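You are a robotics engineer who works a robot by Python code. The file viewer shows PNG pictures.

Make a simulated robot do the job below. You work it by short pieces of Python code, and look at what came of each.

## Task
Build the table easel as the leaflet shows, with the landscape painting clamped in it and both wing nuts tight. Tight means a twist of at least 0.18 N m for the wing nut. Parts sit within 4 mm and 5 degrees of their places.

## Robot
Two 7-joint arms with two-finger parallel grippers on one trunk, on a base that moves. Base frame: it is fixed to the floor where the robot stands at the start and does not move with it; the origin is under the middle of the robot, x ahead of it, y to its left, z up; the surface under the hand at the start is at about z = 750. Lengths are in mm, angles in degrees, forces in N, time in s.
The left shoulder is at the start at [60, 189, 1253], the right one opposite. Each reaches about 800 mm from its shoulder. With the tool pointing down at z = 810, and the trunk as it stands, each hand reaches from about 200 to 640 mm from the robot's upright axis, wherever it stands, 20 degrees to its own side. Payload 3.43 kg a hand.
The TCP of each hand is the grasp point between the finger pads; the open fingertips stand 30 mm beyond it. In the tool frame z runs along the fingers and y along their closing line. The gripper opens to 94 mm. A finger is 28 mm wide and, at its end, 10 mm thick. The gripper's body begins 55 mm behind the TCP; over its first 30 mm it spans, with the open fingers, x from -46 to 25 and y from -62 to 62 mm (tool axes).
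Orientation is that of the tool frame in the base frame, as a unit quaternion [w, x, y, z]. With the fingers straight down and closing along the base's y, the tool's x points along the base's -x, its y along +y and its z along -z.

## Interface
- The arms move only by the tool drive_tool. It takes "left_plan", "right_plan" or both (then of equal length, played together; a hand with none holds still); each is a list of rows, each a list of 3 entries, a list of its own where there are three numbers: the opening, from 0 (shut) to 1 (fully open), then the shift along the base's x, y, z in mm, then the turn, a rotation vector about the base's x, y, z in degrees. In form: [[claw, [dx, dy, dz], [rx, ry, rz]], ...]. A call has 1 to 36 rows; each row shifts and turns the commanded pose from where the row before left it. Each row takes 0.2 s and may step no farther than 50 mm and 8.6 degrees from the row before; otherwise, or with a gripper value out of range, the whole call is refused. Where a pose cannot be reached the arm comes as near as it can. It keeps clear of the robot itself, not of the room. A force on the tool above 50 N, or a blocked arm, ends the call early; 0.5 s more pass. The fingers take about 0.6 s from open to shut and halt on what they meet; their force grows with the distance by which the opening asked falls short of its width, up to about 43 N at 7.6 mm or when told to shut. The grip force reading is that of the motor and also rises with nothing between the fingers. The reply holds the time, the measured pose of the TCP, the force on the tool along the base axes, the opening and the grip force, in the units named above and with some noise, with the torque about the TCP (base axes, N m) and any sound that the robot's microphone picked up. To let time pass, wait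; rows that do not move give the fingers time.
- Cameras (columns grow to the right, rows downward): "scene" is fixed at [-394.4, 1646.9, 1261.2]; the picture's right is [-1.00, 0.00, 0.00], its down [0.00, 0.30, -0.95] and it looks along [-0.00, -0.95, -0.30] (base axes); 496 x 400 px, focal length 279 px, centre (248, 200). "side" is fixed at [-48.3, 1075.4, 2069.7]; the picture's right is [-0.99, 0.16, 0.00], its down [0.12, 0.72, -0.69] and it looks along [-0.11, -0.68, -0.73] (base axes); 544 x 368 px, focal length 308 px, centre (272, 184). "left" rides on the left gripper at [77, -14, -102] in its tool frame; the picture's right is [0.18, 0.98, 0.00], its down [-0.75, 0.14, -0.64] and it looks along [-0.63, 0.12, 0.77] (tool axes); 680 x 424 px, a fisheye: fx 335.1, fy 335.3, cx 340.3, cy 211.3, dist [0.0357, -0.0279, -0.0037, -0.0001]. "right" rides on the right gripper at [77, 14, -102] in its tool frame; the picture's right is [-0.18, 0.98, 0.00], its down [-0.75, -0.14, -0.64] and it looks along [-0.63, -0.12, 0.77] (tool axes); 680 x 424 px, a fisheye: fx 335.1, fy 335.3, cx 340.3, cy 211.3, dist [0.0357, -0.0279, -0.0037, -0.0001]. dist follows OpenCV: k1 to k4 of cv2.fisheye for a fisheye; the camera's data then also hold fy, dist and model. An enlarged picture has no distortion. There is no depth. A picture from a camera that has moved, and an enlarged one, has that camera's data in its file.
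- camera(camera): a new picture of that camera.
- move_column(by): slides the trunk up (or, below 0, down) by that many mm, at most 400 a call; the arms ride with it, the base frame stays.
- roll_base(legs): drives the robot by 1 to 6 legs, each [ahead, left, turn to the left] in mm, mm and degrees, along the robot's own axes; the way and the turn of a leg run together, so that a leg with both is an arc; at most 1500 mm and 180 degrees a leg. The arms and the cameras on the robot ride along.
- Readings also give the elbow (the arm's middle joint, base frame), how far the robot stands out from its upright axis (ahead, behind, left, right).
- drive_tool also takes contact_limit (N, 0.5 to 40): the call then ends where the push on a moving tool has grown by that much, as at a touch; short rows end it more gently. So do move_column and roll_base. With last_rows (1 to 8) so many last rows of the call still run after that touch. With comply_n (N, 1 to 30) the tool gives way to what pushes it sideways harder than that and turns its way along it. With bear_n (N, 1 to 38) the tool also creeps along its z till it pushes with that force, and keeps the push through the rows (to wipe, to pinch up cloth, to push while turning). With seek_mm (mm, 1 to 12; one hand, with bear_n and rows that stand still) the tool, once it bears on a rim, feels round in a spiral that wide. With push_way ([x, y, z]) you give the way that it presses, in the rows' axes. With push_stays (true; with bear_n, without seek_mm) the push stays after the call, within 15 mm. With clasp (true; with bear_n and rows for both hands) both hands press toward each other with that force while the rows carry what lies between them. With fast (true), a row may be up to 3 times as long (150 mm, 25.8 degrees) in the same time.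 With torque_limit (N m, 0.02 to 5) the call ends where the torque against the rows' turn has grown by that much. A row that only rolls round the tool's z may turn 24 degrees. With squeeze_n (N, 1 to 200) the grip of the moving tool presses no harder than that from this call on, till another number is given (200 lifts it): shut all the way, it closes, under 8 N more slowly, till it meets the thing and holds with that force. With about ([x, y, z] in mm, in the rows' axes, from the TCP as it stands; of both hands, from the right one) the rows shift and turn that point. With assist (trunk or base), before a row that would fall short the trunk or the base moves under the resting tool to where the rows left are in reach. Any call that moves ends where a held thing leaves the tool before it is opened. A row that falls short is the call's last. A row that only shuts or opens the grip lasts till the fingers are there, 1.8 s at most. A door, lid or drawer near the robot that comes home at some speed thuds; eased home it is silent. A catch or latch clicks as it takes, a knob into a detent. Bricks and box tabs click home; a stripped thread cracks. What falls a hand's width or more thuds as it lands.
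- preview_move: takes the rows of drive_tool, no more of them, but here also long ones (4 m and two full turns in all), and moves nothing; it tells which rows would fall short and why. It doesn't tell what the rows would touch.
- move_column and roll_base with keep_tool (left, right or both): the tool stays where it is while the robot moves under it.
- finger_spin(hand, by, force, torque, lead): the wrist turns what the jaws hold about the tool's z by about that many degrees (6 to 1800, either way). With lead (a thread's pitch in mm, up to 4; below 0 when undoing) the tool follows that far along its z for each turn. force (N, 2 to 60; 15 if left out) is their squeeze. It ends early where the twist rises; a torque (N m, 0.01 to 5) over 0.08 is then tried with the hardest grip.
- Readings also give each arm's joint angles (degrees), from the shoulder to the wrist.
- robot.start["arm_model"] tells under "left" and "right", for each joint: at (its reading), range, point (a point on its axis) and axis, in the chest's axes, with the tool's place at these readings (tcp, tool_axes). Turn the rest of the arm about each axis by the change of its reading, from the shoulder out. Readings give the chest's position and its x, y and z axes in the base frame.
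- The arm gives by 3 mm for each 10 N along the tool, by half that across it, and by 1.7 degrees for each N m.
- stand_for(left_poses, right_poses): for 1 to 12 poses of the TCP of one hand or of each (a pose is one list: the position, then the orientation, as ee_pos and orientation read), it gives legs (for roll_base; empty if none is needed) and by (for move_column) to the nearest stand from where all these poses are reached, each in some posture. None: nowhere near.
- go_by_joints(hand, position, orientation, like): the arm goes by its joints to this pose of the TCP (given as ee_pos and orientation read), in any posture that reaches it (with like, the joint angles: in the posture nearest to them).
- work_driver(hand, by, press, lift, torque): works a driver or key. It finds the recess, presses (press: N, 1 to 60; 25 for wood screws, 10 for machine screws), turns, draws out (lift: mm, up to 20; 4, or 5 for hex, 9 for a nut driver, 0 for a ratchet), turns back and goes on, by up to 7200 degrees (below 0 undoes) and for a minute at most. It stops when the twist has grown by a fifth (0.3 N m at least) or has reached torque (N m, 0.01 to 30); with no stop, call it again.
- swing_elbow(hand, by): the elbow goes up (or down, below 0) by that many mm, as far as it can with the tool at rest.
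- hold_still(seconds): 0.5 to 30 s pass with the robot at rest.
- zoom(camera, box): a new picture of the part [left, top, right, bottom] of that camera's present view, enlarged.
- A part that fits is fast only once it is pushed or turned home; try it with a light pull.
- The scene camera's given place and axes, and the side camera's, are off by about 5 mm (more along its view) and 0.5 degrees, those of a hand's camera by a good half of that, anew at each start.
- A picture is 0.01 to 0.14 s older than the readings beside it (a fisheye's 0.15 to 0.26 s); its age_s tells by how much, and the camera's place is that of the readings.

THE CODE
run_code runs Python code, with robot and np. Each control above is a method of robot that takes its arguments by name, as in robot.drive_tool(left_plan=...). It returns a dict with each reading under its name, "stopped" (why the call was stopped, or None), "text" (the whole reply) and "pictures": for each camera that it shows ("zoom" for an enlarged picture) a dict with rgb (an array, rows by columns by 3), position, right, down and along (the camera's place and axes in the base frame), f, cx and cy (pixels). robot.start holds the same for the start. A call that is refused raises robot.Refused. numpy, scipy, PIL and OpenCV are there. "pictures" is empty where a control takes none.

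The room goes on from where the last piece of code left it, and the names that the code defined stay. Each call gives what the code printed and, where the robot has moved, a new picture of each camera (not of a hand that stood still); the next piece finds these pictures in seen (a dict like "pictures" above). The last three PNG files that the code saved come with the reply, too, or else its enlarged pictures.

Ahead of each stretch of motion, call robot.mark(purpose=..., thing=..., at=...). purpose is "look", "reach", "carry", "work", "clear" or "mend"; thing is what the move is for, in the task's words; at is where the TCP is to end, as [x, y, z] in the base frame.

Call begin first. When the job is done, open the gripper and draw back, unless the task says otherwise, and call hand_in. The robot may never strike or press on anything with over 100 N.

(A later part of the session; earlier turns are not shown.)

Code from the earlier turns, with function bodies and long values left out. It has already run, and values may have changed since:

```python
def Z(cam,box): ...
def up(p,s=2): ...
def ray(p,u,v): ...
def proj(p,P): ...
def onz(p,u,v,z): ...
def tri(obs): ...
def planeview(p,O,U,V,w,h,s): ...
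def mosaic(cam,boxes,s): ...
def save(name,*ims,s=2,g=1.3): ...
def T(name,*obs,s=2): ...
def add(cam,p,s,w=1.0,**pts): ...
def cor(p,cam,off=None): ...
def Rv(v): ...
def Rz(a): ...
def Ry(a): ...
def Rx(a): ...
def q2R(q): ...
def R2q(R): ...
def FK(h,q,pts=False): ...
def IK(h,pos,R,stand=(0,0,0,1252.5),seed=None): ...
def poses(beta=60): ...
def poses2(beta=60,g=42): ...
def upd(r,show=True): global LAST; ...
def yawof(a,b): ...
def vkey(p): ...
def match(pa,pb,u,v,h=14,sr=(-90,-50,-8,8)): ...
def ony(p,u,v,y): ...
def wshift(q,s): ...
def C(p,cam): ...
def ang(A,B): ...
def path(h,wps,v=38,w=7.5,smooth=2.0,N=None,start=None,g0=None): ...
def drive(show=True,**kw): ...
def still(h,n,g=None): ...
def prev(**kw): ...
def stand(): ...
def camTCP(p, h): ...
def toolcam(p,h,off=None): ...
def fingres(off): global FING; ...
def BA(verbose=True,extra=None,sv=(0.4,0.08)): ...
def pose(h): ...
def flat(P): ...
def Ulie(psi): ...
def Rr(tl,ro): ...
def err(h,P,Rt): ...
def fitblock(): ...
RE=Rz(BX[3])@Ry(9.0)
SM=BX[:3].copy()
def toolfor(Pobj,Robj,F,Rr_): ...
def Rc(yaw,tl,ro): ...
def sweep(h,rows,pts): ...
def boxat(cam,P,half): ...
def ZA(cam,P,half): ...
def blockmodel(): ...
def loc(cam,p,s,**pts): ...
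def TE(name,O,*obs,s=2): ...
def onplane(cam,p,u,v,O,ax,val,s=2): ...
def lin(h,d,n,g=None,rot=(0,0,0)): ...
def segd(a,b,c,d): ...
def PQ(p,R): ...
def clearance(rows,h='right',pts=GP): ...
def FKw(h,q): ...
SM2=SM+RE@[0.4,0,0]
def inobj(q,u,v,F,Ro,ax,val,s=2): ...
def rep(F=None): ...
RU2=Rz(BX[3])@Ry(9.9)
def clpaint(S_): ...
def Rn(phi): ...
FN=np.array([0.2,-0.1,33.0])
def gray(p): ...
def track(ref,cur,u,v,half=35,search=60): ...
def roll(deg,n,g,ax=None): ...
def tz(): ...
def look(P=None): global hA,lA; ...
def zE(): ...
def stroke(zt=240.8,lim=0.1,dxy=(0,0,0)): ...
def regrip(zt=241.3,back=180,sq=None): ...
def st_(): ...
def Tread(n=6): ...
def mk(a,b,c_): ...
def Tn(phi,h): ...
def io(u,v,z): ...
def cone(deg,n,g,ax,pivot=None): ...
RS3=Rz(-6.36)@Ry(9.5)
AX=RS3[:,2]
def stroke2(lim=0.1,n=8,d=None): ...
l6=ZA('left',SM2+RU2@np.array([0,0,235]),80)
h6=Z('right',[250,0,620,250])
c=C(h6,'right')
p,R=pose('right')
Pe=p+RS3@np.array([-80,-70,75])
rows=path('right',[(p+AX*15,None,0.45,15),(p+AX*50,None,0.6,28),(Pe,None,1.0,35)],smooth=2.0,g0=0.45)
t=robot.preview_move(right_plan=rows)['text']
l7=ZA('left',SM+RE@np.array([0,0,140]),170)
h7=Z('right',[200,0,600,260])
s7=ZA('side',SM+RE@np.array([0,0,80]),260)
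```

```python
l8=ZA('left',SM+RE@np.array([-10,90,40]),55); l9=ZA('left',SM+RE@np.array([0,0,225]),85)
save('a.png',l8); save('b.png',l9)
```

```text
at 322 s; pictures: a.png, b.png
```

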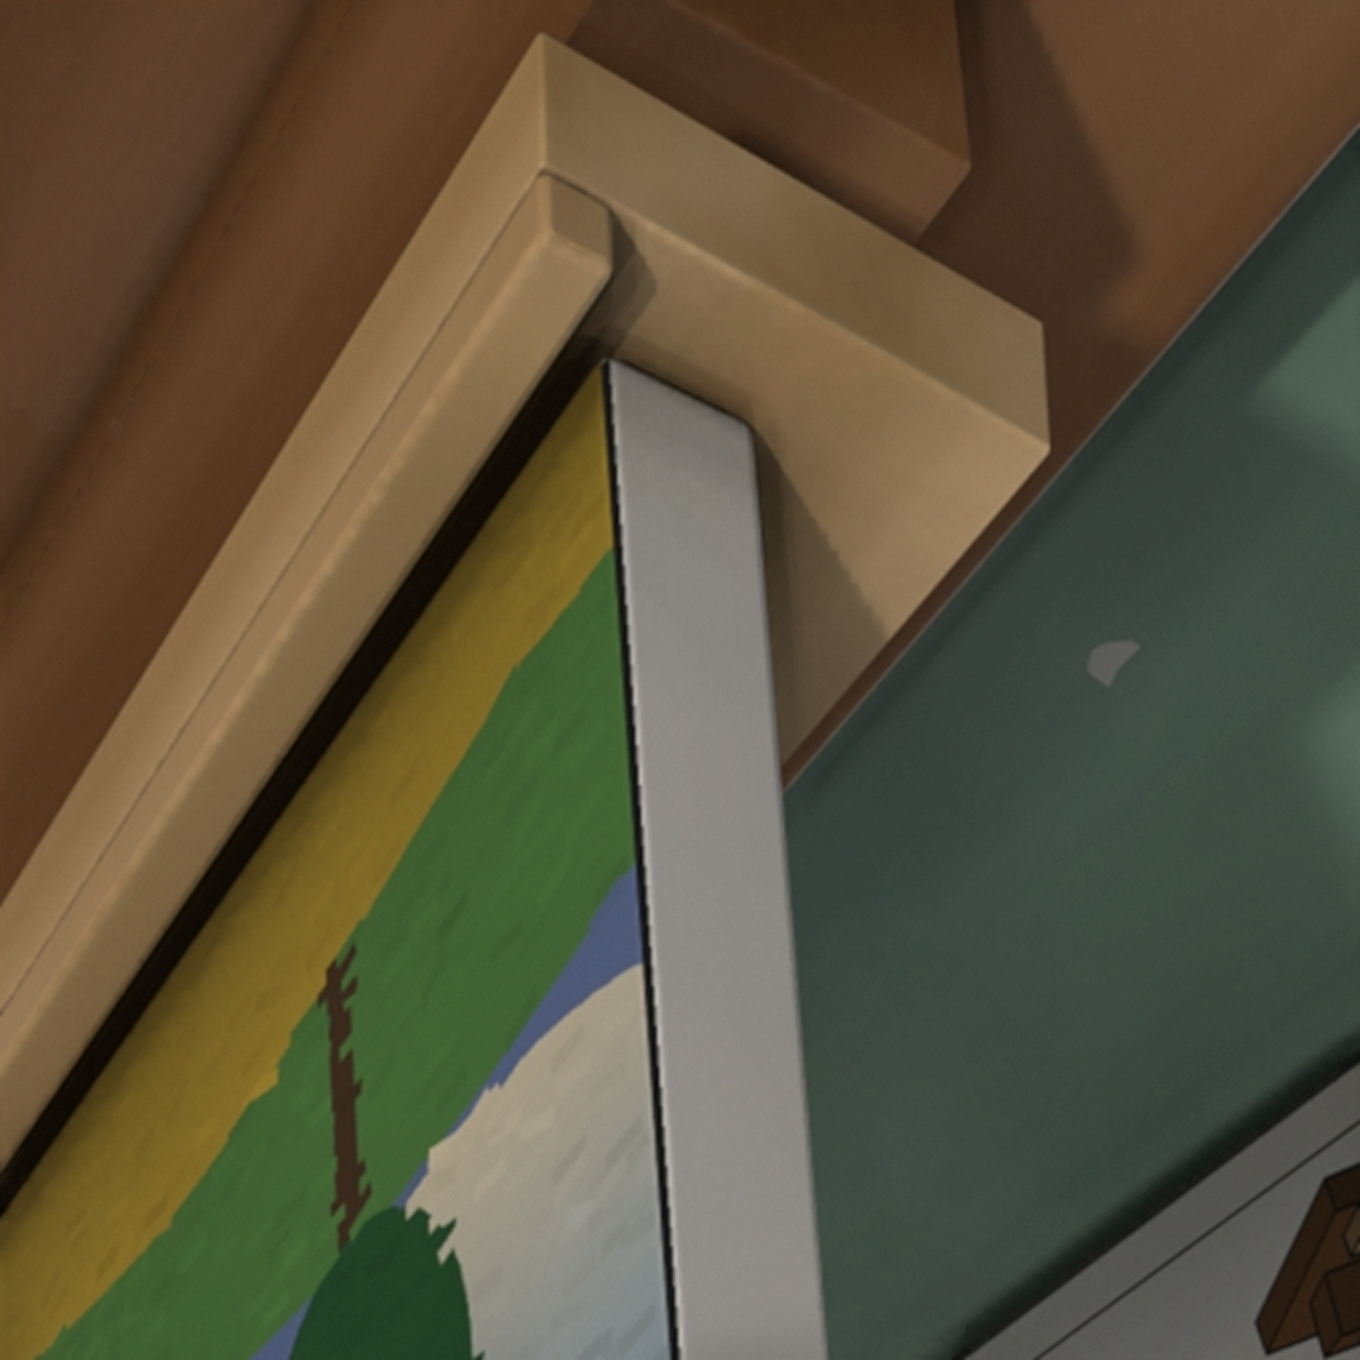

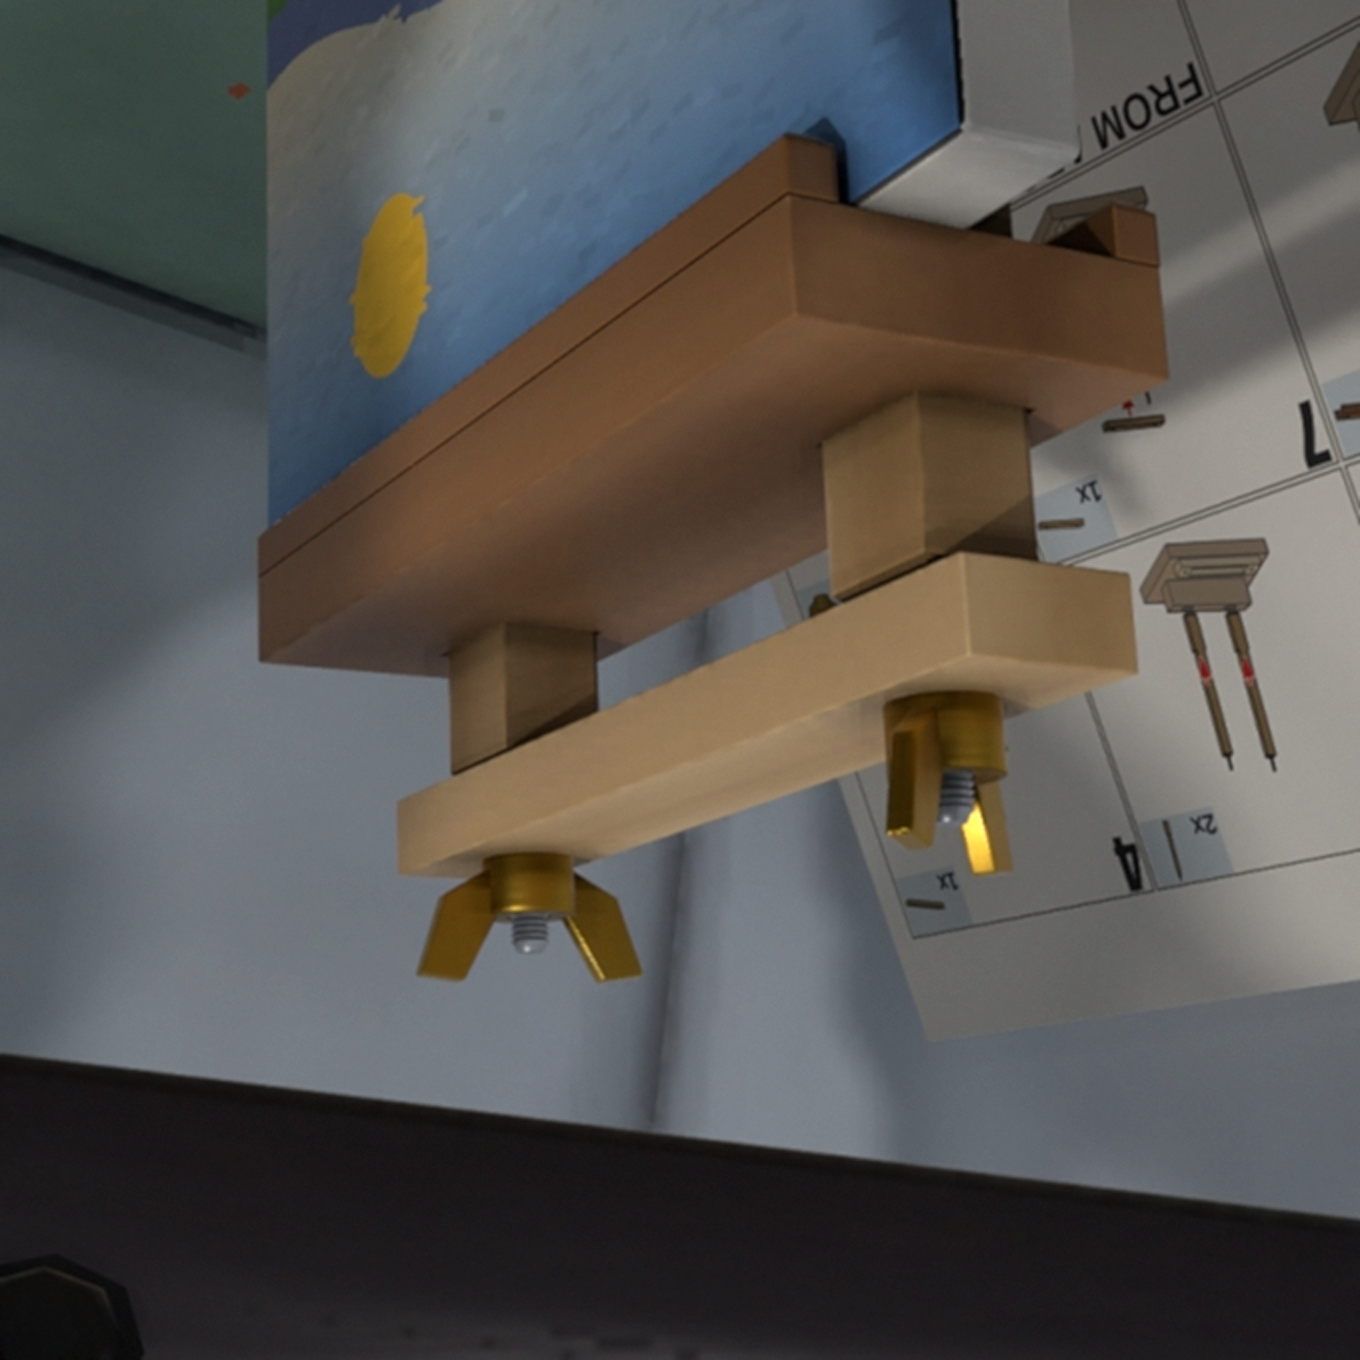

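Request:
hand_in()

```text
Handed in.
```

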